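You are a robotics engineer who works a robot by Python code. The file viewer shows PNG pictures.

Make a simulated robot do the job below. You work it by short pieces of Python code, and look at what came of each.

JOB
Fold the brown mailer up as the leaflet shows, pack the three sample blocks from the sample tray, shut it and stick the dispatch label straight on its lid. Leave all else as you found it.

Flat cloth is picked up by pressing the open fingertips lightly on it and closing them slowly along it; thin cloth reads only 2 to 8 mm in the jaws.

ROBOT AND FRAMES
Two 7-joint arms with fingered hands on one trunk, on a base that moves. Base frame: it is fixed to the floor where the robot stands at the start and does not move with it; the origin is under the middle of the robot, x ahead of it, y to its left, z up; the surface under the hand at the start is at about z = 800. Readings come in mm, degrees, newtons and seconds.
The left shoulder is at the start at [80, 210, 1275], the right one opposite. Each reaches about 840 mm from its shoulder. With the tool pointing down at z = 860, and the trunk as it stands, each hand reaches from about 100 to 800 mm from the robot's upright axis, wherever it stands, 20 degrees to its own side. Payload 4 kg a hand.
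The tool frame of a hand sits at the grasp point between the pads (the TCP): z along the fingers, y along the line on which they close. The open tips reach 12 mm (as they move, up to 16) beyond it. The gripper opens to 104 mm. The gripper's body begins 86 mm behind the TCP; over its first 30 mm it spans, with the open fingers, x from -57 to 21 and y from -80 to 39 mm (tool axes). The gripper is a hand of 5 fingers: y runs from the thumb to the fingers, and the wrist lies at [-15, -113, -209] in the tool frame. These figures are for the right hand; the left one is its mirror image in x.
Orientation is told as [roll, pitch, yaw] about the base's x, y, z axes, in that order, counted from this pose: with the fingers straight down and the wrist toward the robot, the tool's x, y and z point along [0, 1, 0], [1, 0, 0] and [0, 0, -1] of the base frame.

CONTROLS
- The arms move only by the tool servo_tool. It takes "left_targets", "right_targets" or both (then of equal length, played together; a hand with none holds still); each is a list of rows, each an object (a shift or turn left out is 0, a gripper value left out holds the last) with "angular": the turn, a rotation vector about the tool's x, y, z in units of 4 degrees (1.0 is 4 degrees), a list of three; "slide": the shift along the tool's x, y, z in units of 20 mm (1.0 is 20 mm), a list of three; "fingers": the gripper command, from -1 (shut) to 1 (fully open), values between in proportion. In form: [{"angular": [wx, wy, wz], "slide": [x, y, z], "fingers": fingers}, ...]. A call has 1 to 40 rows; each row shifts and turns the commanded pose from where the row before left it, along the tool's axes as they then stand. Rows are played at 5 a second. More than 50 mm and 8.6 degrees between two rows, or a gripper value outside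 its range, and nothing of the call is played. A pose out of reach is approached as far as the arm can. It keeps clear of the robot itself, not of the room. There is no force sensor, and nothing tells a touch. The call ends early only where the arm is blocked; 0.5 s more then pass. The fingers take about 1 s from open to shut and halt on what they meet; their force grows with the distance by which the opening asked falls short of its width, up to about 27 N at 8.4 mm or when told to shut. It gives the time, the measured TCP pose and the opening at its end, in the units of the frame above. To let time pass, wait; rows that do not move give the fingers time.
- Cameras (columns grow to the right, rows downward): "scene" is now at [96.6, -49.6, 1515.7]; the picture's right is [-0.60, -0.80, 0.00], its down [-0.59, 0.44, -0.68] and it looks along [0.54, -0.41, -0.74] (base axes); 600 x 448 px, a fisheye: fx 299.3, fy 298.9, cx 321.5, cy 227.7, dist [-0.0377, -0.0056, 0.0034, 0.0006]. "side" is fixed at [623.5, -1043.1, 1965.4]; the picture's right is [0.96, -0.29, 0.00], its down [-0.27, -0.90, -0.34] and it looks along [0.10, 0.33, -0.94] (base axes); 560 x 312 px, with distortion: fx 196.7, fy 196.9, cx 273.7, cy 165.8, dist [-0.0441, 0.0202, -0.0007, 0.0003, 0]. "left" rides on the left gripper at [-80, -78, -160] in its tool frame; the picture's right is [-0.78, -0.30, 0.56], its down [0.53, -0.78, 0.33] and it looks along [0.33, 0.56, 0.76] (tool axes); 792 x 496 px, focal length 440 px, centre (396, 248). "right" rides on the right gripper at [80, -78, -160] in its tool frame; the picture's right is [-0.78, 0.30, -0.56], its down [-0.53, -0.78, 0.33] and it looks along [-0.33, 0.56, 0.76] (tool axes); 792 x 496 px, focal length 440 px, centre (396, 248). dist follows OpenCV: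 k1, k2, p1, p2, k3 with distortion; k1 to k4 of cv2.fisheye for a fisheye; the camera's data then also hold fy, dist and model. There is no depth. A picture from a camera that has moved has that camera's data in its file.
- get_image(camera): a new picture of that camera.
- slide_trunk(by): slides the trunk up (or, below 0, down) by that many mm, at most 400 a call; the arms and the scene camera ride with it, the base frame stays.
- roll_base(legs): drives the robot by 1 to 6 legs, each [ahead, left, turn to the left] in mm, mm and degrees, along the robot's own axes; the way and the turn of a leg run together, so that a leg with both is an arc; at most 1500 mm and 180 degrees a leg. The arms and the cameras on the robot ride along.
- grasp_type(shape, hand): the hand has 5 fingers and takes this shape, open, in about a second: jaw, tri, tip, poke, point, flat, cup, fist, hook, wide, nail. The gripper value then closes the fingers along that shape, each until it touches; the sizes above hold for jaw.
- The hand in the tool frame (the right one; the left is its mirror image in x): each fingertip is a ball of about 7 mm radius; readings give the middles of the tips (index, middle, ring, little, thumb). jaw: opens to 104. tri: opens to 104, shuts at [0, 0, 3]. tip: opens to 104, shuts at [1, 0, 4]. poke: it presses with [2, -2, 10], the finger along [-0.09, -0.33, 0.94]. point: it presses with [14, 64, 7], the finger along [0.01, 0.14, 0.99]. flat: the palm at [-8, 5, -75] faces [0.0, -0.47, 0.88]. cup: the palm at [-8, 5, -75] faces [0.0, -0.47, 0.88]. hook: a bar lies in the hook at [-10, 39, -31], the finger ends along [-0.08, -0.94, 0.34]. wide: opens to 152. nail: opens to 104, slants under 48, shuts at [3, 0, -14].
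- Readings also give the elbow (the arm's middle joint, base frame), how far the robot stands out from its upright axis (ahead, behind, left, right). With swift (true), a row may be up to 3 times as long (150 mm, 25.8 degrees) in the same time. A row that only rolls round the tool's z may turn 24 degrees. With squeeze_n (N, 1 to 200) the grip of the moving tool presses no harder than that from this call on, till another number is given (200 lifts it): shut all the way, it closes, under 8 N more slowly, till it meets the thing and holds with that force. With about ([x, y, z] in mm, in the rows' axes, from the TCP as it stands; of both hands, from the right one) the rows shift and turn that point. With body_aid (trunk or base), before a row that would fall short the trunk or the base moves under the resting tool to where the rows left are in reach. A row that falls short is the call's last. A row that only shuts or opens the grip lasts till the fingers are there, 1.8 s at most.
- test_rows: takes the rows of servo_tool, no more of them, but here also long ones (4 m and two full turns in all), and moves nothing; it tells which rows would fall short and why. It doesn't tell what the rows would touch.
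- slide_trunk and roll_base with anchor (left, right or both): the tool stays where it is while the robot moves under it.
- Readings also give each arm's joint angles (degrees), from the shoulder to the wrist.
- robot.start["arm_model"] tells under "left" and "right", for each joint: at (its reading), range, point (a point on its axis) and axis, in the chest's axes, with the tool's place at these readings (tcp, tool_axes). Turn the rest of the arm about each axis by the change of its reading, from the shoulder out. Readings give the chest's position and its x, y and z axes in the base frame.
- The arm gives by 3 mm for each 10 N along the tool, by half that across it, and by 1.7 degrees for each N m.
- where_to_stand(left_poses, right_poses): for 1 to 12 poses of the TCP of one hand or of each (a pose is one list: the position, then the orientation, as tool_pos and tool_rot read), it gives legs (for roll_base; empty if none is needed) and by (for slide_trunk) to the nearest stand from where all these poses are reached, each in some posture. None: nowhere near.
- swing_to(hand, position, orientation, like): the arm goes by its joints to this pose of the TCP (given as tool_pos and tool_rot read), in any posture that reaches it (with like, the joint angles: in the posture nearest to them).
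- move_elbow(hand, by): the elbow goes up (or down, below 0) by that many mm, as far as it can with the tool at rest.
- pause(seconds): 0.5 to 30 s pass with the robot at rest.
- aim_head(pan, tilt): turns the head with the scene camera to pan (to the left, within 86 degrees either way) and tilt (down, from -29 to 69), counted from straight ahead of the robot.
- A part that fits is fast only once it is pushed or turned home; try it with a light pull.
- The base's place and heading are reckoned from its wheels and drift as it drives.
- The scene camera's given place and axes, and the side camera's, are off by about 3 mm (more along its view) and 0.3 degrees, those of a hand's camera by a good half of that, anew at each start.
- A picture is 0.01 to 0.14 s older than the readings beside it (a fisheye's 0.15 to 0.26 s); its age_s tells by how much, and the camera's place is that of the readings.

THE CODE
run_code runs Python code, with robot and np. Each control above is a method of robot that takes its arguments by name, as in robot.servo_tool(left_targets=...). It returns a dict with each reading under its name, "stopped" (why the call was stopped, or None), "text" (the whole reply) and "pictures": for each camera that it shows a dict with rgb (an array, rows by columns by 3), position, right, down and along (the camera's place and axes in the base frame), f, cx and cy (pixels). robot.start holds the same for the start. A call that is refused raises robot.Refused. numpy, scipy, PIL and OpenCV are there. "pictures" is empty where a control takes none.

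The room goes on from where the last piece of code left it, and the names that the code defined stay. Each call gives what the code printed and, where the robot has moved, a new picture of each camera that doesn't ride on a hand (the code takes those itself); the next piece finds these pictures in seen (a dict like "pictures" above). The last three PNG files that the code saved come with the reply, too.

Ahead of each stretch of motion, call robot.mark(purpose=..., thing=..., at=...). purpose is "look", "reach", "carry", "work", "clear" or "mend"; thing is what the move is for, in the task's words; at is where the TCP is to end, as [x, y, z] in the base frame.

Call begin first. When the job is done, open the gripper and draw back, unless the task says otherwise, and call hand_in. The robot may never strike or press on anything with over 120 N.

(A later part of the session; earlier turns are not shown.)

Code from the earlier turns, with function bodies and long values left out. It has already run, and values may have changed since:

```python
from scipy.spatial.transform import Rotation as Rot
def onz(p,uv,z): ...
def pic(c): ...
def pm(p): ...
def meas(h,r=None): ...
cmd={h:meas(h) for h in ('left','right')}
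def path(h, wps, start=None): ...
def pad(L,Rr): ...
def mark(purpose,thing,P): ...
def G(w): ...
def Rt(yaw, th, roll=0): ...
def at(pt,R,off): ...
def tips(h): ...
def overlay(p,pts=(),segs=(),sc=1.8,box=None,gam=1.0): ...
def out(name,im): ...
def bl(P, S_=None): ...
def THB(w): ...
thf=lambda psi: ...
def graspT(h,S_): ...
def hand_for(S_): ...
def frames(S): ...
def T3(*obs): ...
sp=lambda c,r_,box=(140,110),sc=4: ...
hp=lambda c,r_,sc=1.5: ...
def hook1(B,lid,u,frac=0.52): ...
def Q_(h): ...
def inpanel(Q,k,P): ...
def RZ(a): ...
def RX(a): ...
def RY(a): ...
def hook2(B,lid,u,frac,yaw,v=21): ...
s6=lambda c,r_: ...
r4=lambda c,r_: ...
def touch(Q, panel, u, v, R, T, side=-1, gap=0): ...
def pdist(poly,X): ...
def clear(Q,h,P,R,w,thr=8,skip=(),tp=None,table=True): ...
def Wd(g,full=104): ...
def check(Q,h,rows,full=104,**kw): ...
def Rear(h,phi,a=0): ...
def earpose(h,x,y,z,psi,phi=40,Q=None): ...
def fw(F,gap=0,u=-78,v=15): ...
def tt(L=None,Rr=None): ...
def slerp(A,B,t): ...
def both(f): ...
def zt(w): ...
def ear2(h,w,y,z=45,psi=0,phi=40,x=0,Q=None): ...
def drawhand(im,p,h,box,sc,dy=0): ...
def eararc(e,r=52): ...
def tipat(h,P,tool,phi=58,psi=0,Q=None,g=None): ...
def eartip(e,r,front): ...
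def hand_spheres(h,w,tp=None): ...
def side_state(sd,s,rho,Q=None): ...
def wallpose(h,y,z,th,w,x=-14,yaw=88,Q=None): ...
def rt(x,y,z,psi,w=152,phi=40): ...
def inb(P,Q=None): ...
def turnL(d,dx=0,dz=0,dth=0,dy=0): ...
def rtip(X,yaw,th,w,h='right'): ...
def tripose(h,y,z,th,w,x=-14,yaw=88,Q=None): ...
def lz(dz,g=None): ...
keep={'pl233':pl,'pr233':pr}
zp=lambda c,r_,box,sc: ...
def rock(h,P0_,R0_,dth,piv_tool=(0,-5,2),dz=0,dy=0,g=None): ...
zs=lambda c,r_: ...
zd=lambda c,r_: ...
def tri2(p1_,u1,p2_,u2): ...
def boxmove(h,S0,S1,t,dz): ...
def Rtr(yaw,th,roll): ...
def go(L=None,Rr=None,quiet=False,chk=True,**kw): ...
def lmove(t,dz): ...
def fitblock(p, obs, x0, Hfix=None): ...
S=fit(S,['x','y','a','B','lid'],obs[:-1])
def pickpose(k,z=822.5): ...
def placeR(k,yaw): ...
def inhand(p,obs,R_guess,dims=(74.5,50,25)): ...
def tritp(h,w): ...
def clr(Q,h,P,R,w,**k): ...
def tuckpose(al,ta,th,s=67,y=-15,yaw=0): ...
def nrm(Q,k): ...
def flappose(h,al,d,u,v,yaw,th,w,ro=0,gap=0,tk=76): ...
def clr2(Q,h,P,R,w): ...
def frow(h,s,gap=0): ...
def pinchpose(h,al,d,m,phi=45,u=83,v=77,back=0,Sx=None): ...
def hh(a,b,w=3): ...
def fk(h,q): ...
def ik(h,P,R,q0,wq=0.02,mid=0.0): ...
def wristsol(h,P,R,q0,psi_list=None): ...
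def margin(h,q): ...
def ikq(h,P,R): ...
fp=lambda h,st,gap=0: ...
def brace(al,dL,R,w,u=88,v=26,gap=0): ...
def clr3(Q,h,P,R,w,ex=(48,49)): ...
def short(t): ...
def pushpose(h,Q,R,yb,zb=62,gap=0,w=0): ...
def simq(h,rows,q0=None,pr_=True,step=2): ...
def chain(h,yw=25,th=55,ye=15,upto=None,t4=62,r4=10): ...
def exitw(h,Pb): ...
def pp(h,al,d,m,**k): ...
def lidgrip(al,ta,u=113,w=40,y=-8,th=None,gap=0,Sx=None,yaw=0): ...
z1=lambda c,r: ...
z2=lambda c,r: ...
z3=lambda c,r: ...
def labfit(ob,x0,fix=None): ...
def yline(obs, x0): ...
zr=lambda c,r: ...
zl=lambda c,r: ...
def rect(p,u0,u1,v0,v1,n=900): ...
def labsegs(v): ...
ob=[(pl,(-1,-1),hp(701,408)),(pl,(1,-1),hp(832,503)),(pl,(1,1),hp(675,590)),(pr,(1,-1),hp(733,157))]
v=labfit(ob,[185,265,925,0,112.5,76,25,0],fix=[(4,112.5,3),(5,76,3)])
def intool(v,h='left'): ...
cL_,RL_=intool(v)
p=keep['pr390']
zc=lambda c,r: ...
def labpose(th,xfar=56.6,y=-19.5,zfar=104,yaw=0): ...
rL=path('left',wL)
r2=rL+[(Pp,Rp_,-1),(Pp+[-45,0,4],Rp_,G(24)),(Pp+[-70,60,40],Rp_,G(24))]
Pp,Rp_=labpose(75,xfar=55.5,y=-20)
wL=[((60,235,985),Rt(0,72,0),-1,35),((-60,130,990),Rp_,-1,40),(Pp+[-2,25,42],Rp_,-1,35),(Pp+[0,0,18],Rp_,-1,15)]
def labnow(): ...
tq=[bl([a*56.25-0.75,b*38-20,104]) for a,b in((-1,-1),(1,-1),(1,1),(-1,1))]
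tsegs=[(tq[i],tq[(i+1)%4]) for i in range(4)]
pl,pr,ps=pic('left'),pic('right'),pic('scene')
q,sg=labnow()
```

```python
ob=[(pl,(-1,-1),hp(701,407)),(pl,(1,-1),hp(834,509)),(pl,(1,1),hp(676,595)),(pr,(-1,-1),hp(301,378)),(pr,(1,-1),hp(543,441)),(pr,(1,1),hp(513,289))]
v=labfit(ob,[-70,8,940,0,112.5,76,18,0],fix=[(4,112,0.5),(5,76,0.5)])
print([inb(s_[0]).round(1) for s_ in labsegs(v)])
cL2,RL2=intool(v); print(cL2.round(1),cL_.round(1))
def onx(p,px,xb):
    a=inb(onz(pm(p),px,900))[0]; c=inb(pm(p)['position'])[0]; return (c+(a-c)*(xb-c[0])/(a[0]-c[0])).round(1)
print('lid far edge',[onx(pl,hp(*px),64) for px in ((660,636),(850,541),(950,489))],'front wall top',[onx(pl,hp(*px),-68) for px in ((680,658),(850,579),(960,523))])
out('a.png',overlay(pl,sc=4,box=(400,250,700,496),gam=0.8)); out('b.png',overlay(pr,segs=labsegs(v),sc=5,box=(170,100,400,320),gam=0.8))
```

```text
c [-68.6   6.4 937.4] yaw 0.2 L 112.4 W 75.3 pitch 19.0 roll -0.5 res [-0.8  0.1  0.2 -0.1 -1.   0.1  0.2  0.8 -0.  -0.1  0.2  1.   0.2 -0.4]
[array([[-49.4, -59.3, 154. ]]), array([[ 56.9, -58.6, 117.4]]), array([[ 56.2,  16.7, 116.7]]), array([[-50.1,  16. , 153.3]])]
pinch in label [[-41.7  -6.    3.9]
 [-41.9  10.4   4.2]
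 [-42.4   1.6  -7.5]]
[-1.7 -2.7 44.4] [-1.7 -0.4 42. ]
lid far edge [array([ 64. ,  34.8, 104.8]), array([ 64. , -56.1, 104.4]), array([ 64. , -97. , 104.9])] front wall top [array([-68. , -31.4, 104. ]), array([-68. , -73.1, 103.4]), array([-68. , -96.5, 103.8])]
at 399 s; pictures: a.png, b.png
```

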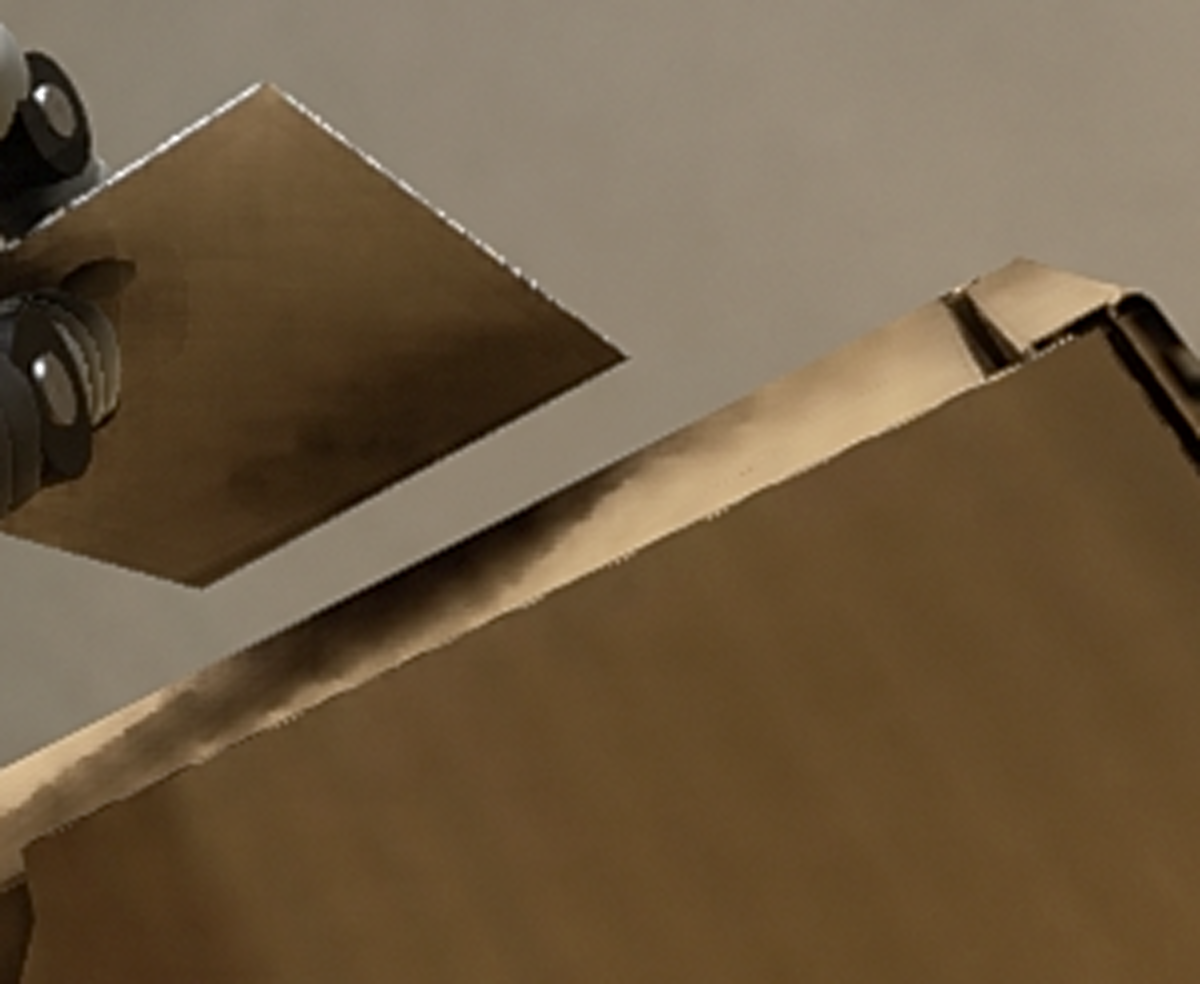

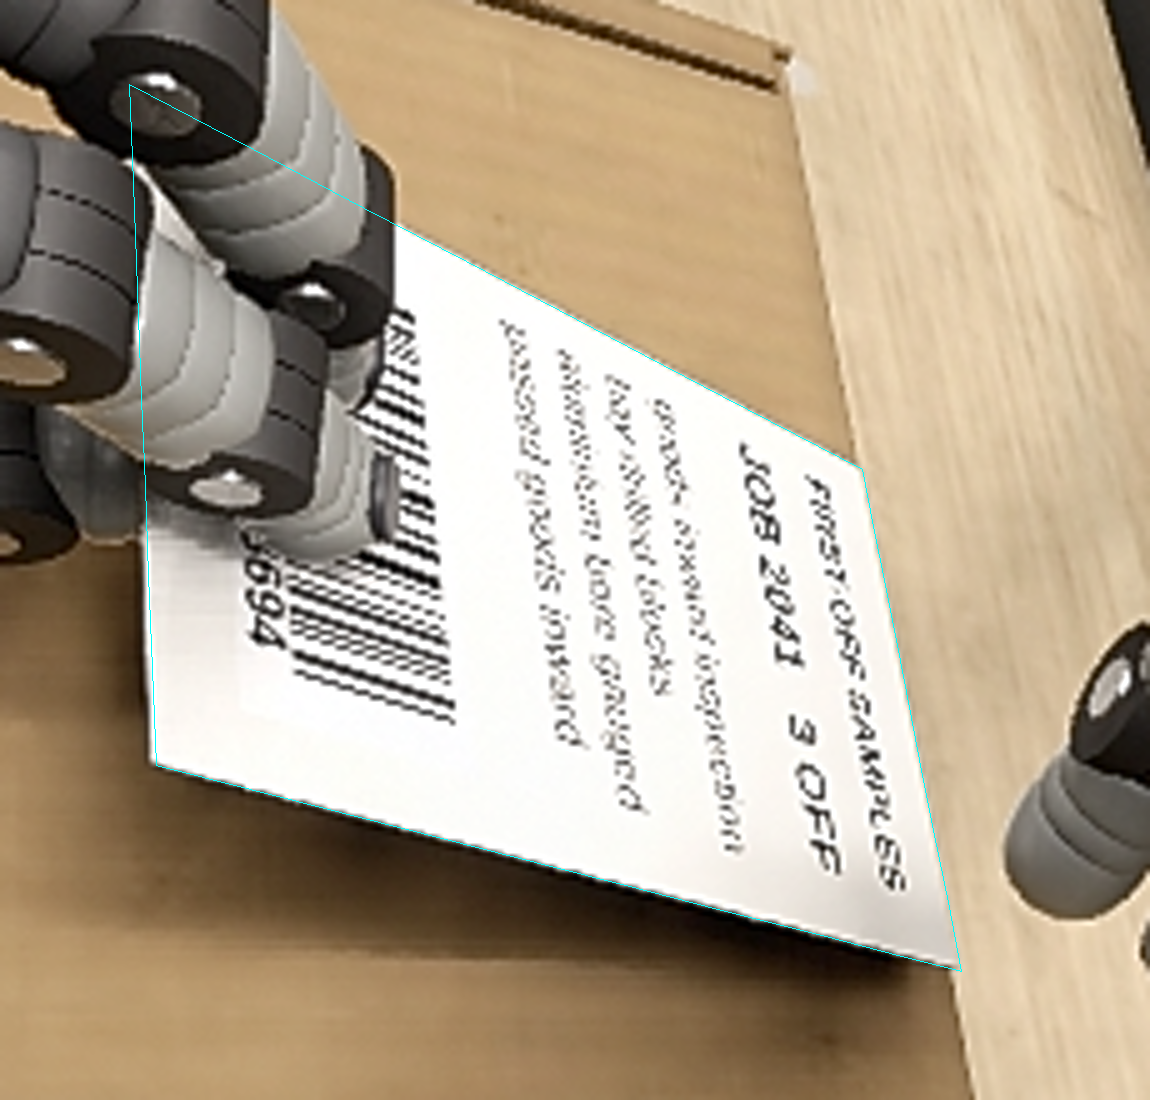

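```python
PL1=cmd['left'][0]+[-2.3,1.3,-15.5]; RL1=RZ(-0.15)@Rot.from_rotvec(np.radians([0,-1,0])).as_matrix()@cmd['left'][1]
Rth=Rt(60,20,0)
def thumbat(x,y,z,R=None,w=40): R=Rth if R is None else R; return at(bl([x,y,z+7]),R,[0,-(w/2+8.5),3.3])
Pth=thumbat(47.5,-20,104.5+2.3)
rL=path('left',[(PL1+[0,0,5],RL1,-1,6),(PL1,RL1,-1,3)])
rR=path('right',[(Pth+[0,-25,45],Rth,G(40),25),(Pth+[0,0,12],Rth,G(40),16)])
print(min(hh(rL[-1],r,30) for r in rR+[(Pth,Rth,0)]),clr(S,'right',Pth,Rth,40,thr=15))
ok=go(rL,rR)
pl,pr=pic('left'),pic('right')
out('a.png',overlay(pr,segs=tsegs,pts=[tips('right')[4]],sc=1.5,gam=0.8)); out('b.png',overlay(pl,segs=tsegs,pts=[tips('right')[4]],sc=3,box=(350,150,750,480),gam=0.8))
print(inb(tips('right')[4]),inb(tips('left')[4]))
```

```text
43 {'lid': ('thumb', 3)}
left pos [-112.4    9.8  935.2] rpy [  0.6 -75.8  -0.7] err [ 0.6 -1.  -1.2] [0.1 0.2 0. ] w 1.6 tri q [-54  -9  -2  79  54  69 -56]
right pos [-11.4  31.  939.7] rpy [  0.  -20.2  59.7] err [ 0.2  1.3 -0.9] [ 0.2 -0.1 -0.3] w 38.1 tri q [ -7  25  -6  85  43 -69 -46]
[[ 48.58264178 -17.97976406 124.82572465]] [[-40.70681164 -18.51190248 125.53566206]]
at 401 s; pictures: scene, side, a.png, b.png
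```

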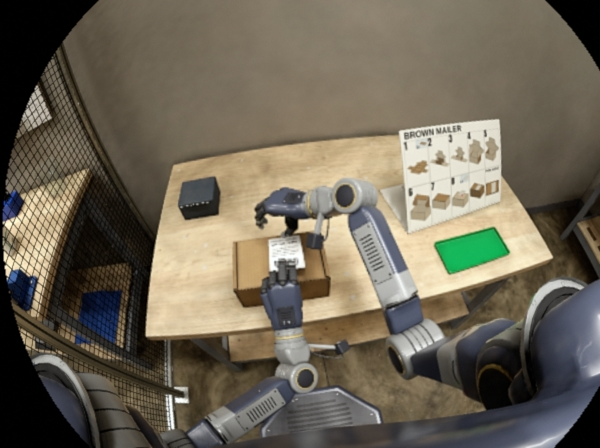

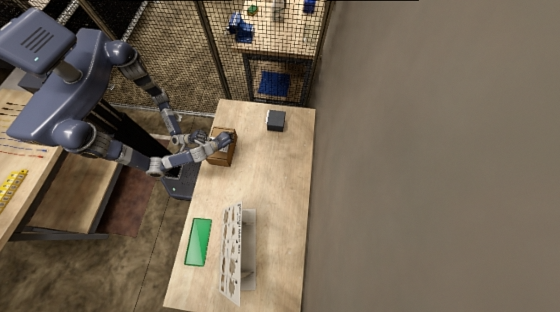

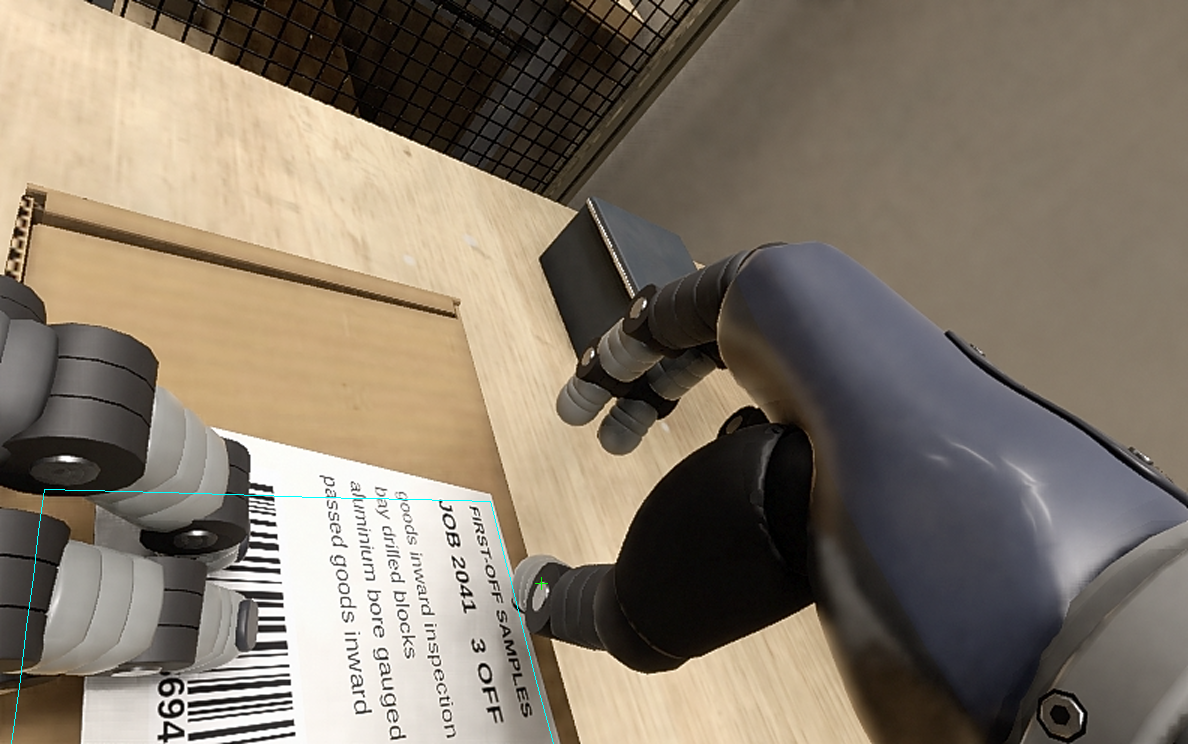

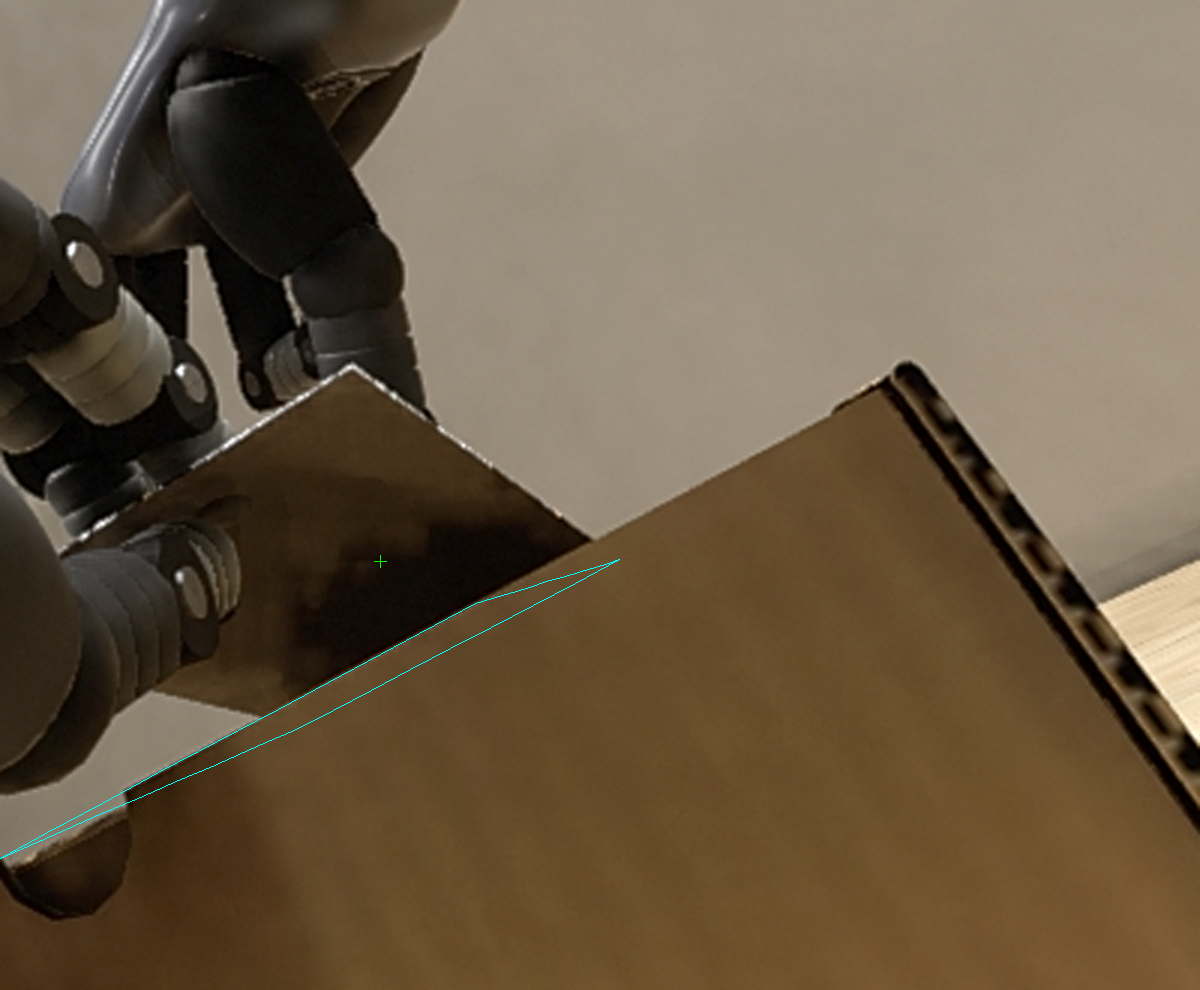

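```python
Pth1=thumbat(47.5,-20,104.5+2.3-2.5)+[-0.8,-1.3,0.9]
mark('work','dispatch label',Pth1)
ok=go(None,path('right',[(Pth1+[0,0,4],Rth,G(40),6),(Pth1,Rth,G(40),2)]),quiet=True)
mark('clear','dispatch label',PL1+[-40,0,2])
rL=path('left',[(PL1+[0,0,1.5],RL1,G(12),5,2),(PL1+[-12,0,1],RL1,G(13),6),(PL1+[-26,0,0.5],RL1,G(14),7),(PL1+[-42,0,3],RL1,G(16),12)])
rR=path('right',[(Pth1,Rth,G(40),2,3),(Pth1+[0,0,-1.5],Rth,G(40),0.5)])
print([clr(S,'left',P,R,Wd(g),thr=8) for P,R,g in rL])
ok=ok and go(rL,rR)
pl,pr=pic('left'),pic('right')
out('a.png',overlay(pr,segs=tsegs,sc=1.5,gam=0.8)); out('b.png',overlay(pl,segs=tsegs,sc=3,box=(350,150,750,480),gam=0.8))
print(inb(tips('right')[4]),inb(tips('left')[4]))
```

```text
[{}, {'F': ('thumb', 7), 'lid': ('thumb', 8), 'tuck': ('thumb', 8)}, {'F': ('thumb', 8), 'lid': ('thumb', 8), 'tuck': ('thumb', 8)}, {'F': ('thumb', 8)}, {'F': ('thumb', 8)}, {}, {}, {}, {}, {}]
left pos [-155.1   10.9  938.1] rpy [  0.6 -75.8  -0.6] err [-0.1  0.1 -1.3] [0.1 0.2 0.1] w 14.5 tri q [-58 -13  -6  82  57  76 -60]
right pos [-12.4  28.2 927. ] rpy [  0.2 -20.3  59.8] err [ 0.  -0.3  1.5] [ 0.4  0.  -0.1] w 41.6 tri q [ -7  24  -6  84  44 -68 -48]
[[ 45.0103223  -22.79972299 111.82970225]] [[-84.67046653 -17.05966377 119.78200737]]
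at 405 s; pictures: scene, side, a.png, b.png
```

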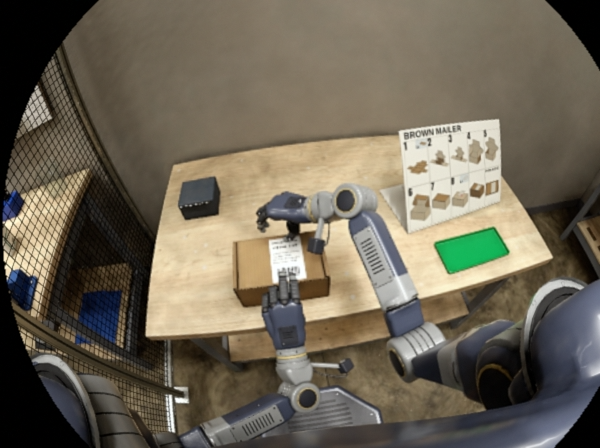

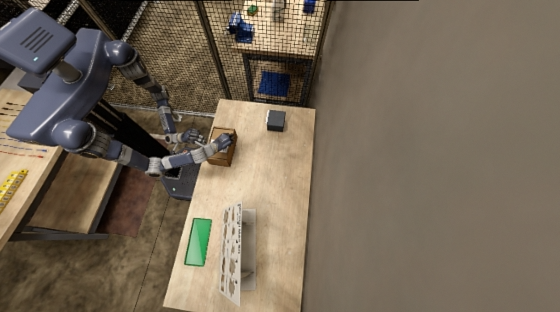

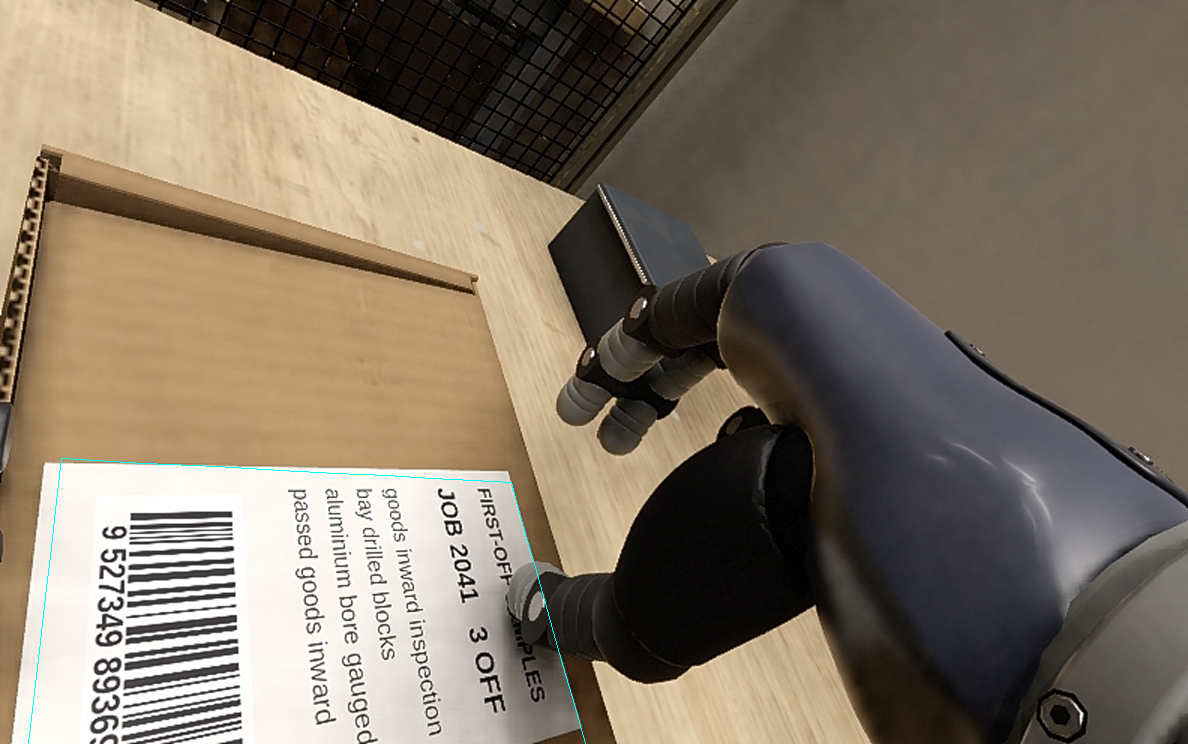

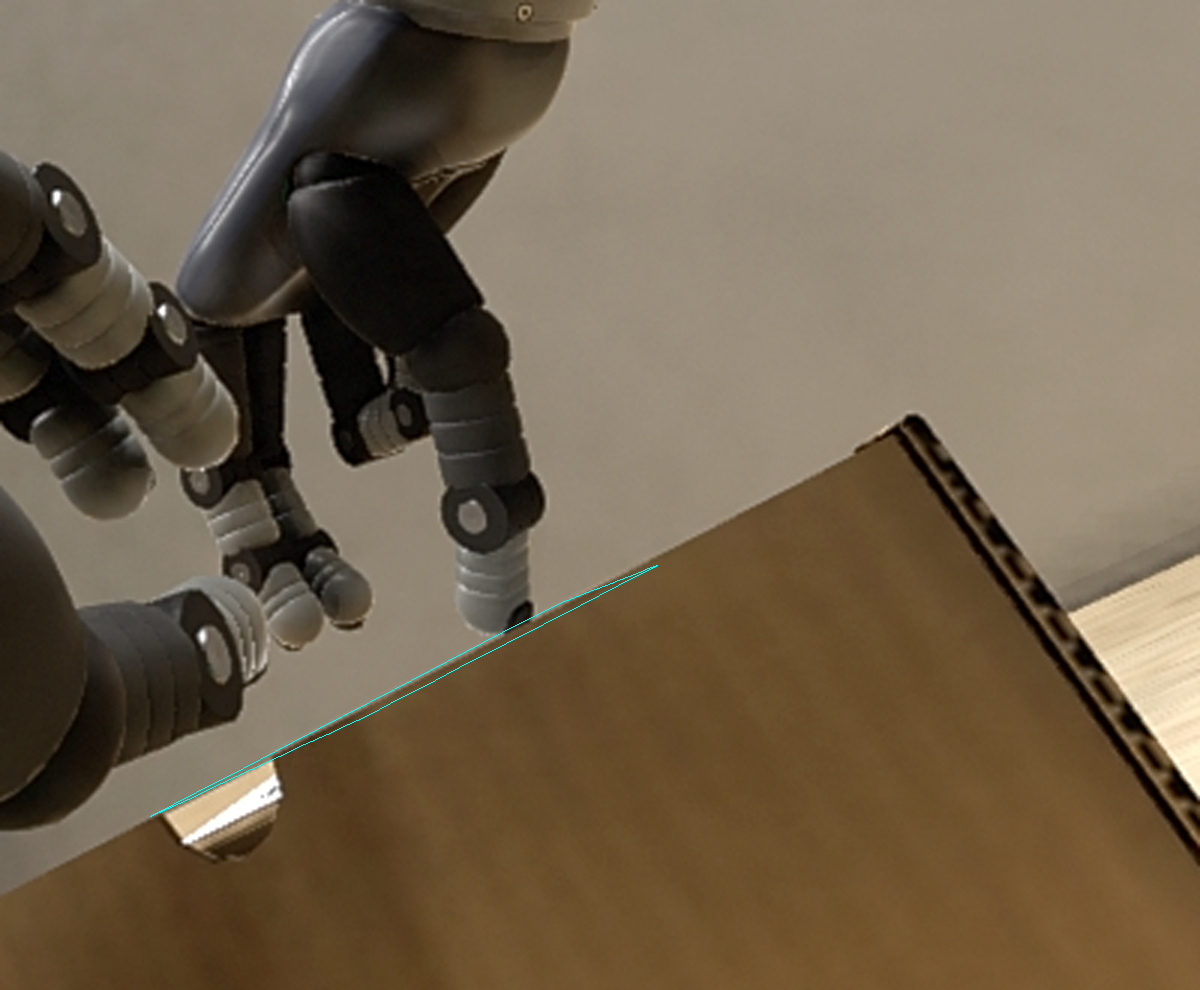

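```python
keep['pr405']=pr
def ony(p,px,yb):
    a=inb(onz(pm(p),px,900))[0]; c=inb(pm(p)['position'])[0]; return (c+(a-c)*(yb-c[1])/(a[1]-c[1])).round(1)
print('lid left edge',[ony(pr,hp(*px),97) for px in ((47,201),(250,244),(470,292))])
print('wall inner top',[ony(pr,hp(*px),100.5) for px in ((62,170),(250,222),(470,286))])
ob=[(pr,(-1,1),hp(44,463)),(pr,(1,1),hp(508,471)),(pr,(1,-1),hp(580,728))]
v=labfit(ob,[-72,8,903,0,112.4,75.5,-3,0],fix=[(4,112.4,3),(5,75.5,3),(7,0,3)])
print([inb(s_[0]).round(1) for s_ in labsegs(v)])
out('a.png',overlay(pr,sc=3,box=(0,80,400,496),gam=0.8)); ps=pic('scene'); out('b.png',overlay(ps,sc=9,box=(220,215,350,320)))
```

```text
lid left edge [array([-65.2,  97. ,  99. ]), array([-17.6,  97. , 102.7]), array([ 58.2,  97. , 108.1])]
wall inner top [array([-63.8, 100.5, 107.4]), array([-19.3, 100.5, 108.2]), array([ 59.1, 100.5, 108. ])]
c [-74.9  10.7 903.9] yaw -0.3 L 112.5 W 75.4 pitch -4.8 roll -0.0 res [ 0.2  0.  -0.3 -0.4  0.1  0.3  0.2 -0.3 -0.1]
[array([[-59. , -54.6,  97.2]]), array([[ 53. , -54.9, 106.6]]), array([[ 53.2,  20.5, 106.6]]), array([[-58.9,  20.8,  97.2]])]
at 405 s; pictures: a.png, b.png
```

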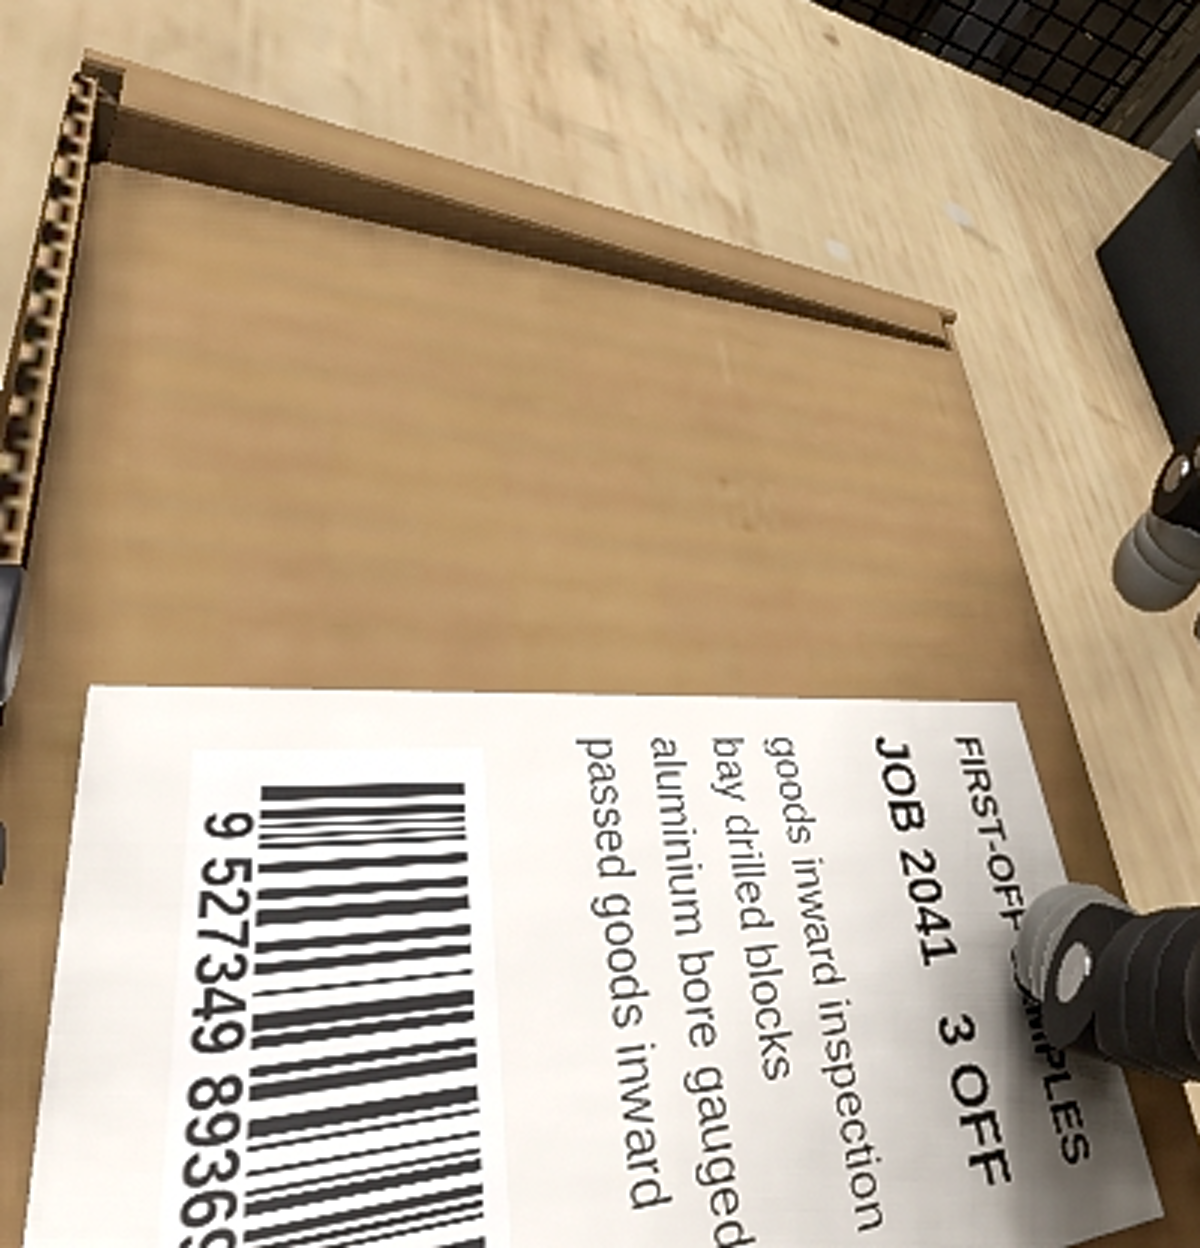

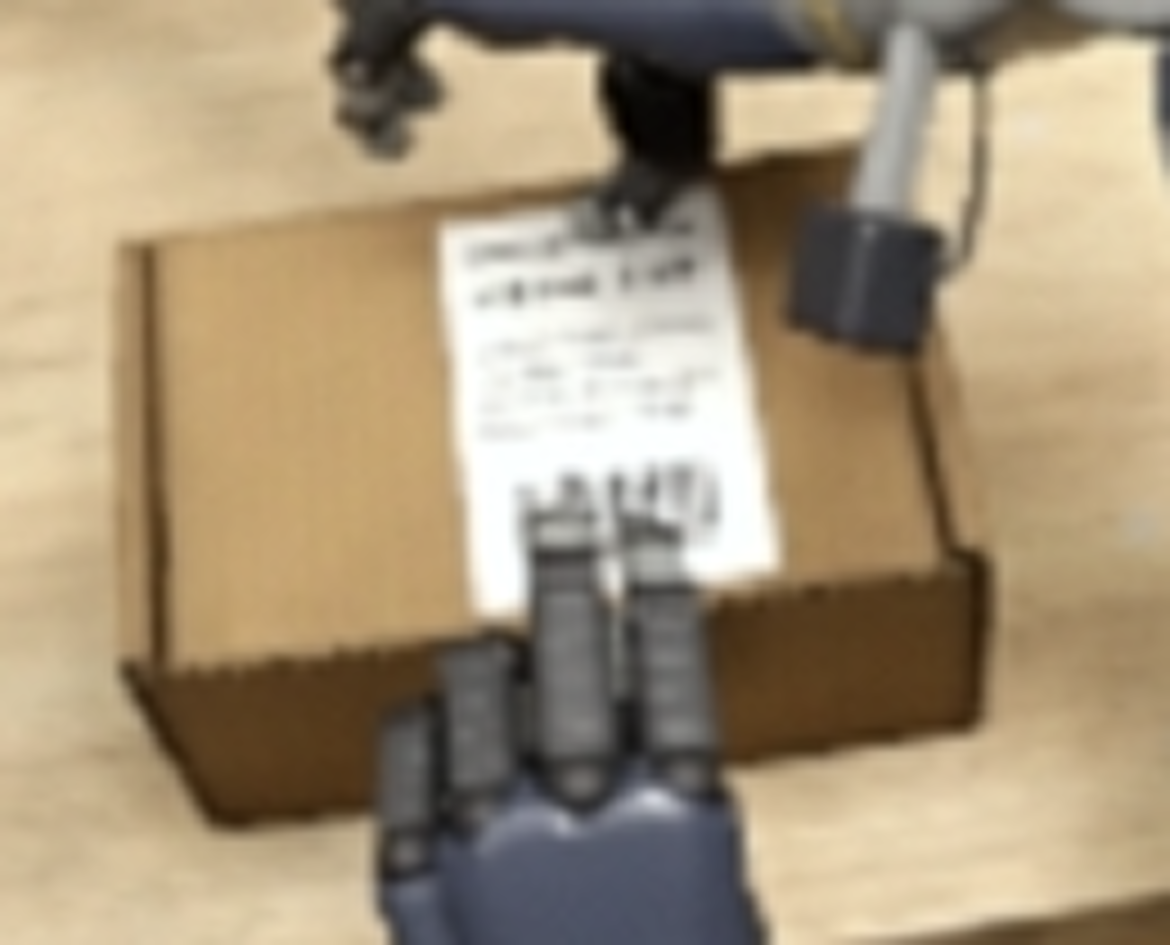

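```python
zs=lambda x: 104.3-(45-x)*0.078      # label surface with the lid at its stop
R3t=Rt(88,0,-4)
def three(x,dz): return at(bl([x,-17,zs(x)+7.6+dz]),R3t,[0,0,3.6])
Pc_=thumbat(-3,-17,zs(-3)+0.6)
wL=[(cmd['left'][0]+[-15,20,22],Rt(0,72,0),G(30),25),((-185,130,985),Rt(0,60,0),G(60),35),((-170,250,1000),Rt(0,50,0),G(80),35)]
rL=path('left',wL)
w1=[(cmd['right'][0]+[0,0,12],Rth,G(40),8),(Pc_+[0,0,10],Rth,G(40),20),(Pc_+[0,0,1],Rth,G(40),5),(Pc_+[0,0,-3],Rth,G(40),2),(Pc_+[0,0,-3],Rth,G(40),2,2)]
r1=path('right',w1)
w2=[(Pc_+[0,0,12],Rth,G(40),8),(three(-38,13),R3t,G(40),20),(three(-38,1),R3t,G(40),6),(three(-38,-4),R3t,G(40),2.5),(three(-38,-4),R3t,G(40),2,2)]
r2=path('right',w2,start=r1[-1])
print(tt(rL,r1+r2),len(rL),len(r1),len(r2))
d,n=pad(rL,r1); print([hh(a,b,40) for a,b in zip(d['left'],d['right'])])
print(clr(dict(S,lid=95.3),'right',three(-38,0),R3t,40,thr=12),clr(dict(S,lid=95.3),'right',Pc_,Rth,40,thr=12))
mark('work','dispatch label',Pc_)
ok=go(rL,r1)
print(inb(tips('right')[4]))
pr=pic('right'); out('a.png',overlay(pr,sc=1.5,gam=0.8))
```

```text
every row is in reach 9 11 13
[59, 64, 81, 103, 108, 125, 144, 166, 189, 189, 189]
{'lid': ('middle', 2)} {'lid': ('thumb', 3)}
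left pos [-169.9  251.7 1001.6] rpy [  0.2 -49.9  -0.1] err [0.1 1.7 1.6] [0.1 0.1 0.1] w 82.4 tri q [-51 -63  25 129  89  34 -60]
right pos [-62.1  33.6 921.2] rpy [  0.2 -20.2  59.8] err [-0.   0.7  1.2] [ 0.3  0.1 -0.1] w 39.9 tri q [ -8  16  -7  94  41 -68 -45]
[[ -2.76255134 -15.67169549 107.35808126]]
at 408 s; pictures: scene, side, a.png
```

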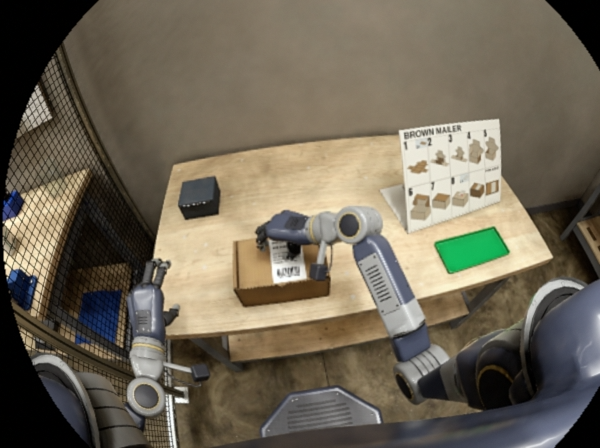

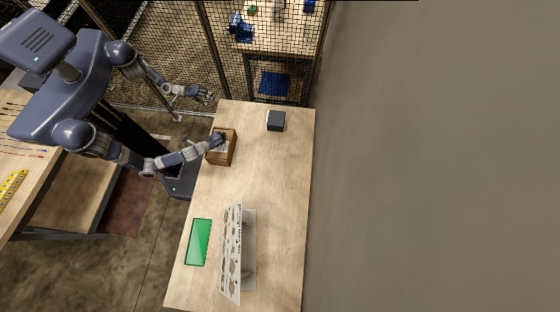

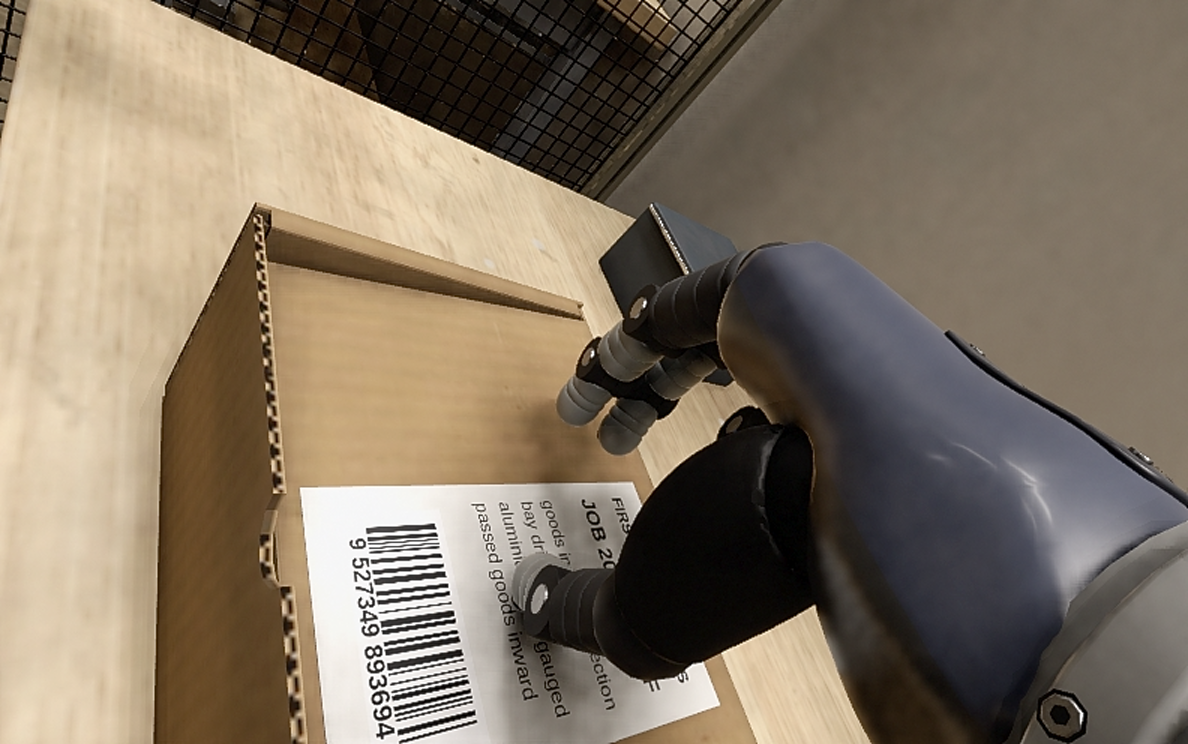

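```python
a=[ony(pr,hp(*px),97) for px in ((272,262),(430,292),(578,319))]; b=[ony(pr,hp(*px),100.5) for px in ((272,224),(430,270),(577,314))]
print(a,b)
print('slope now',np.degrees(np.arctan2((a[2][2]-a[0][2])-(b[2][2]-b[0][2]),a[2][0]-a[0][0])),'before',np.degrees(np.arctan2(9.1-0.6,123.4)))
ob=[(pr,(-1,1),hp(300,488)),(pr,(1,1),hp(633,482)),(pr,(1,-1),hp(720,705))]
v=labfit(ob,[-72,8,903,0,112.4,75.5,-3,0],fix=[(4,112.4,3),(5,75.5,3),(7,0,3)])
print([inb(s_[0]).round(1) for s_ in labsegs(v)])
out('a.png',overlay(pr,sc=4,box=(150,120,420,400),gam=0.8))
```

```text
[array([-63.4,  97. ,  96.3]), array([-11.8,  97. , 101.2]), array([ 53.8,  97. , 108.2])] [array([-67.2, 100.5, 107.7]), array([-14.9, 100.5, 108. ]), array([ 55. , 100.5, 107.7])]
slope now 5.797705498050609 before 3.940405737933425
c [-76.   11.8 901.4] yaw -0.1 L 112.4 W 75.5 pitch -6.6 roll -0.0 res [ 0.1  0.  -0.  -0.2 -0.1  0.1  0.1 -0.1 -0.1]
[array([[-59.9, -53.8,  92.9]]), array([[ 51.8, -53.7, 105.8]]), array([[ 51.7,  21.8, 105.8]]), array([[-60. ,  21.7,  92.9]])]
at 408 s; pictures: a.png
```

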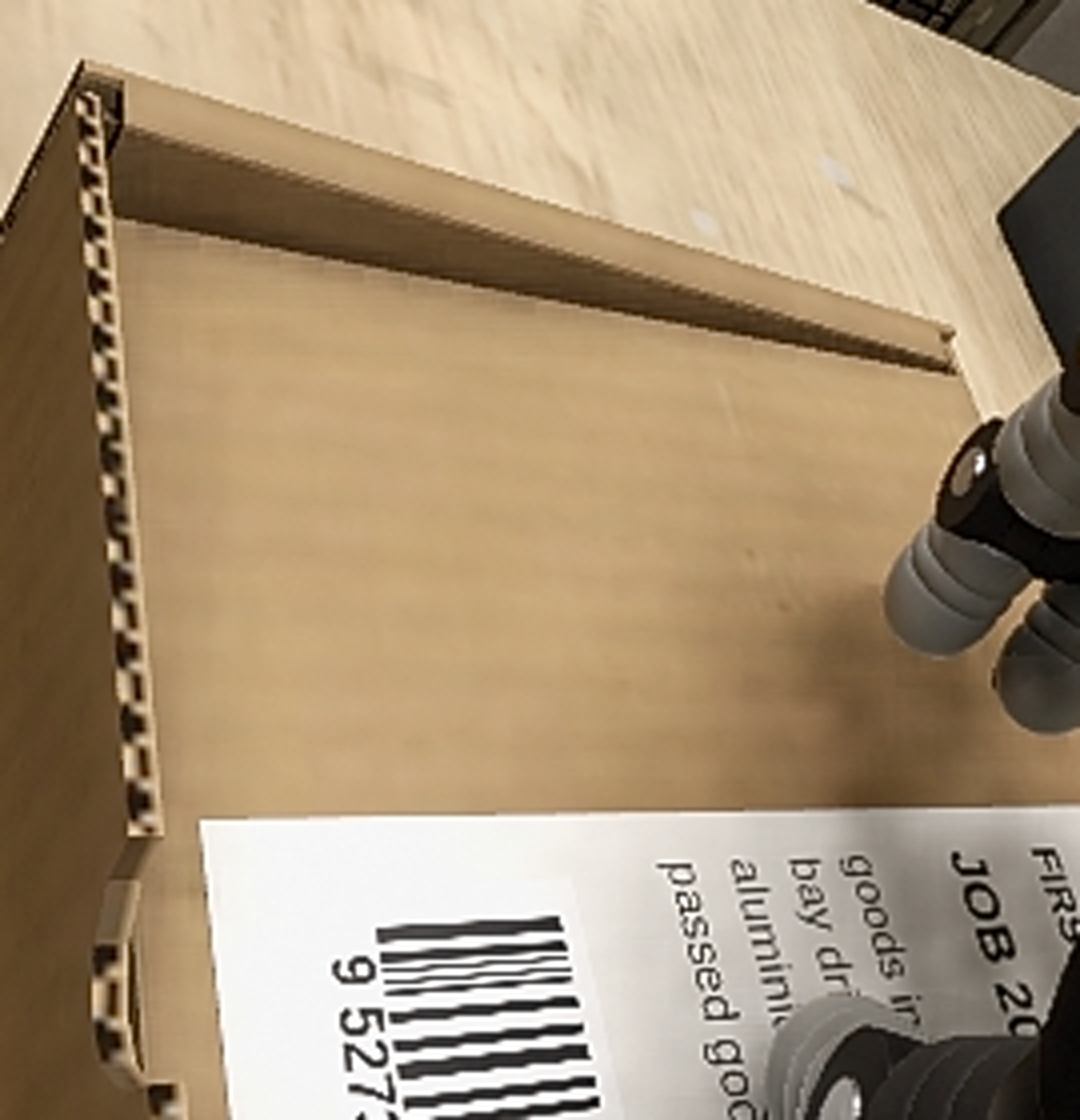

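```python
zs=lambda x: 99.8+(x+3)*0.1
R3t=Rt(88,0,-5)
def three(x,dz): return at(bl([x,-16.5,zs(x)+7.6+dz]),R3t,[0,0,3.6])
ok=go(None,path('right',[(Pc_+[0,0,14],Rth,G(40),8),(three(-38,20),R3t,G(40),20)]))
pl,pr=pic('left'),pic('right'); out('a.png',overlay(pr,sc=1.5,gam=0.8)); out('b.png',overlay(pl,sc=1.5,gam=0.8))
print([inb(t).round(1) for t in tips('right')[[0,1,4]]])
```

```text
left pos [-169.4  251.9 1001.3] rpy [  0.2 -49.9  -0.1] err [0.6 1.9 1.3] [0.1 0.1 0.1] w 82.4 tri q [-51 -63  25 129  89  34 -59]
right pos [-110.5   13.1  930.4] rpy [-4.9 -0.3 87.9] err [-0.2  1.7  0.9] [ 0.3  0.1 -0.1] w 37.9 tri q [ -6  26 -14  94  39 -96 -57]
[array([[-45.3,  12.6, 123.5]]), array([[-28.5,  12. , 126.2]]), array([[-38.9, -42.1, 123.9]])]
at 410 s; pictures: scene, side, a.png, b.png
```

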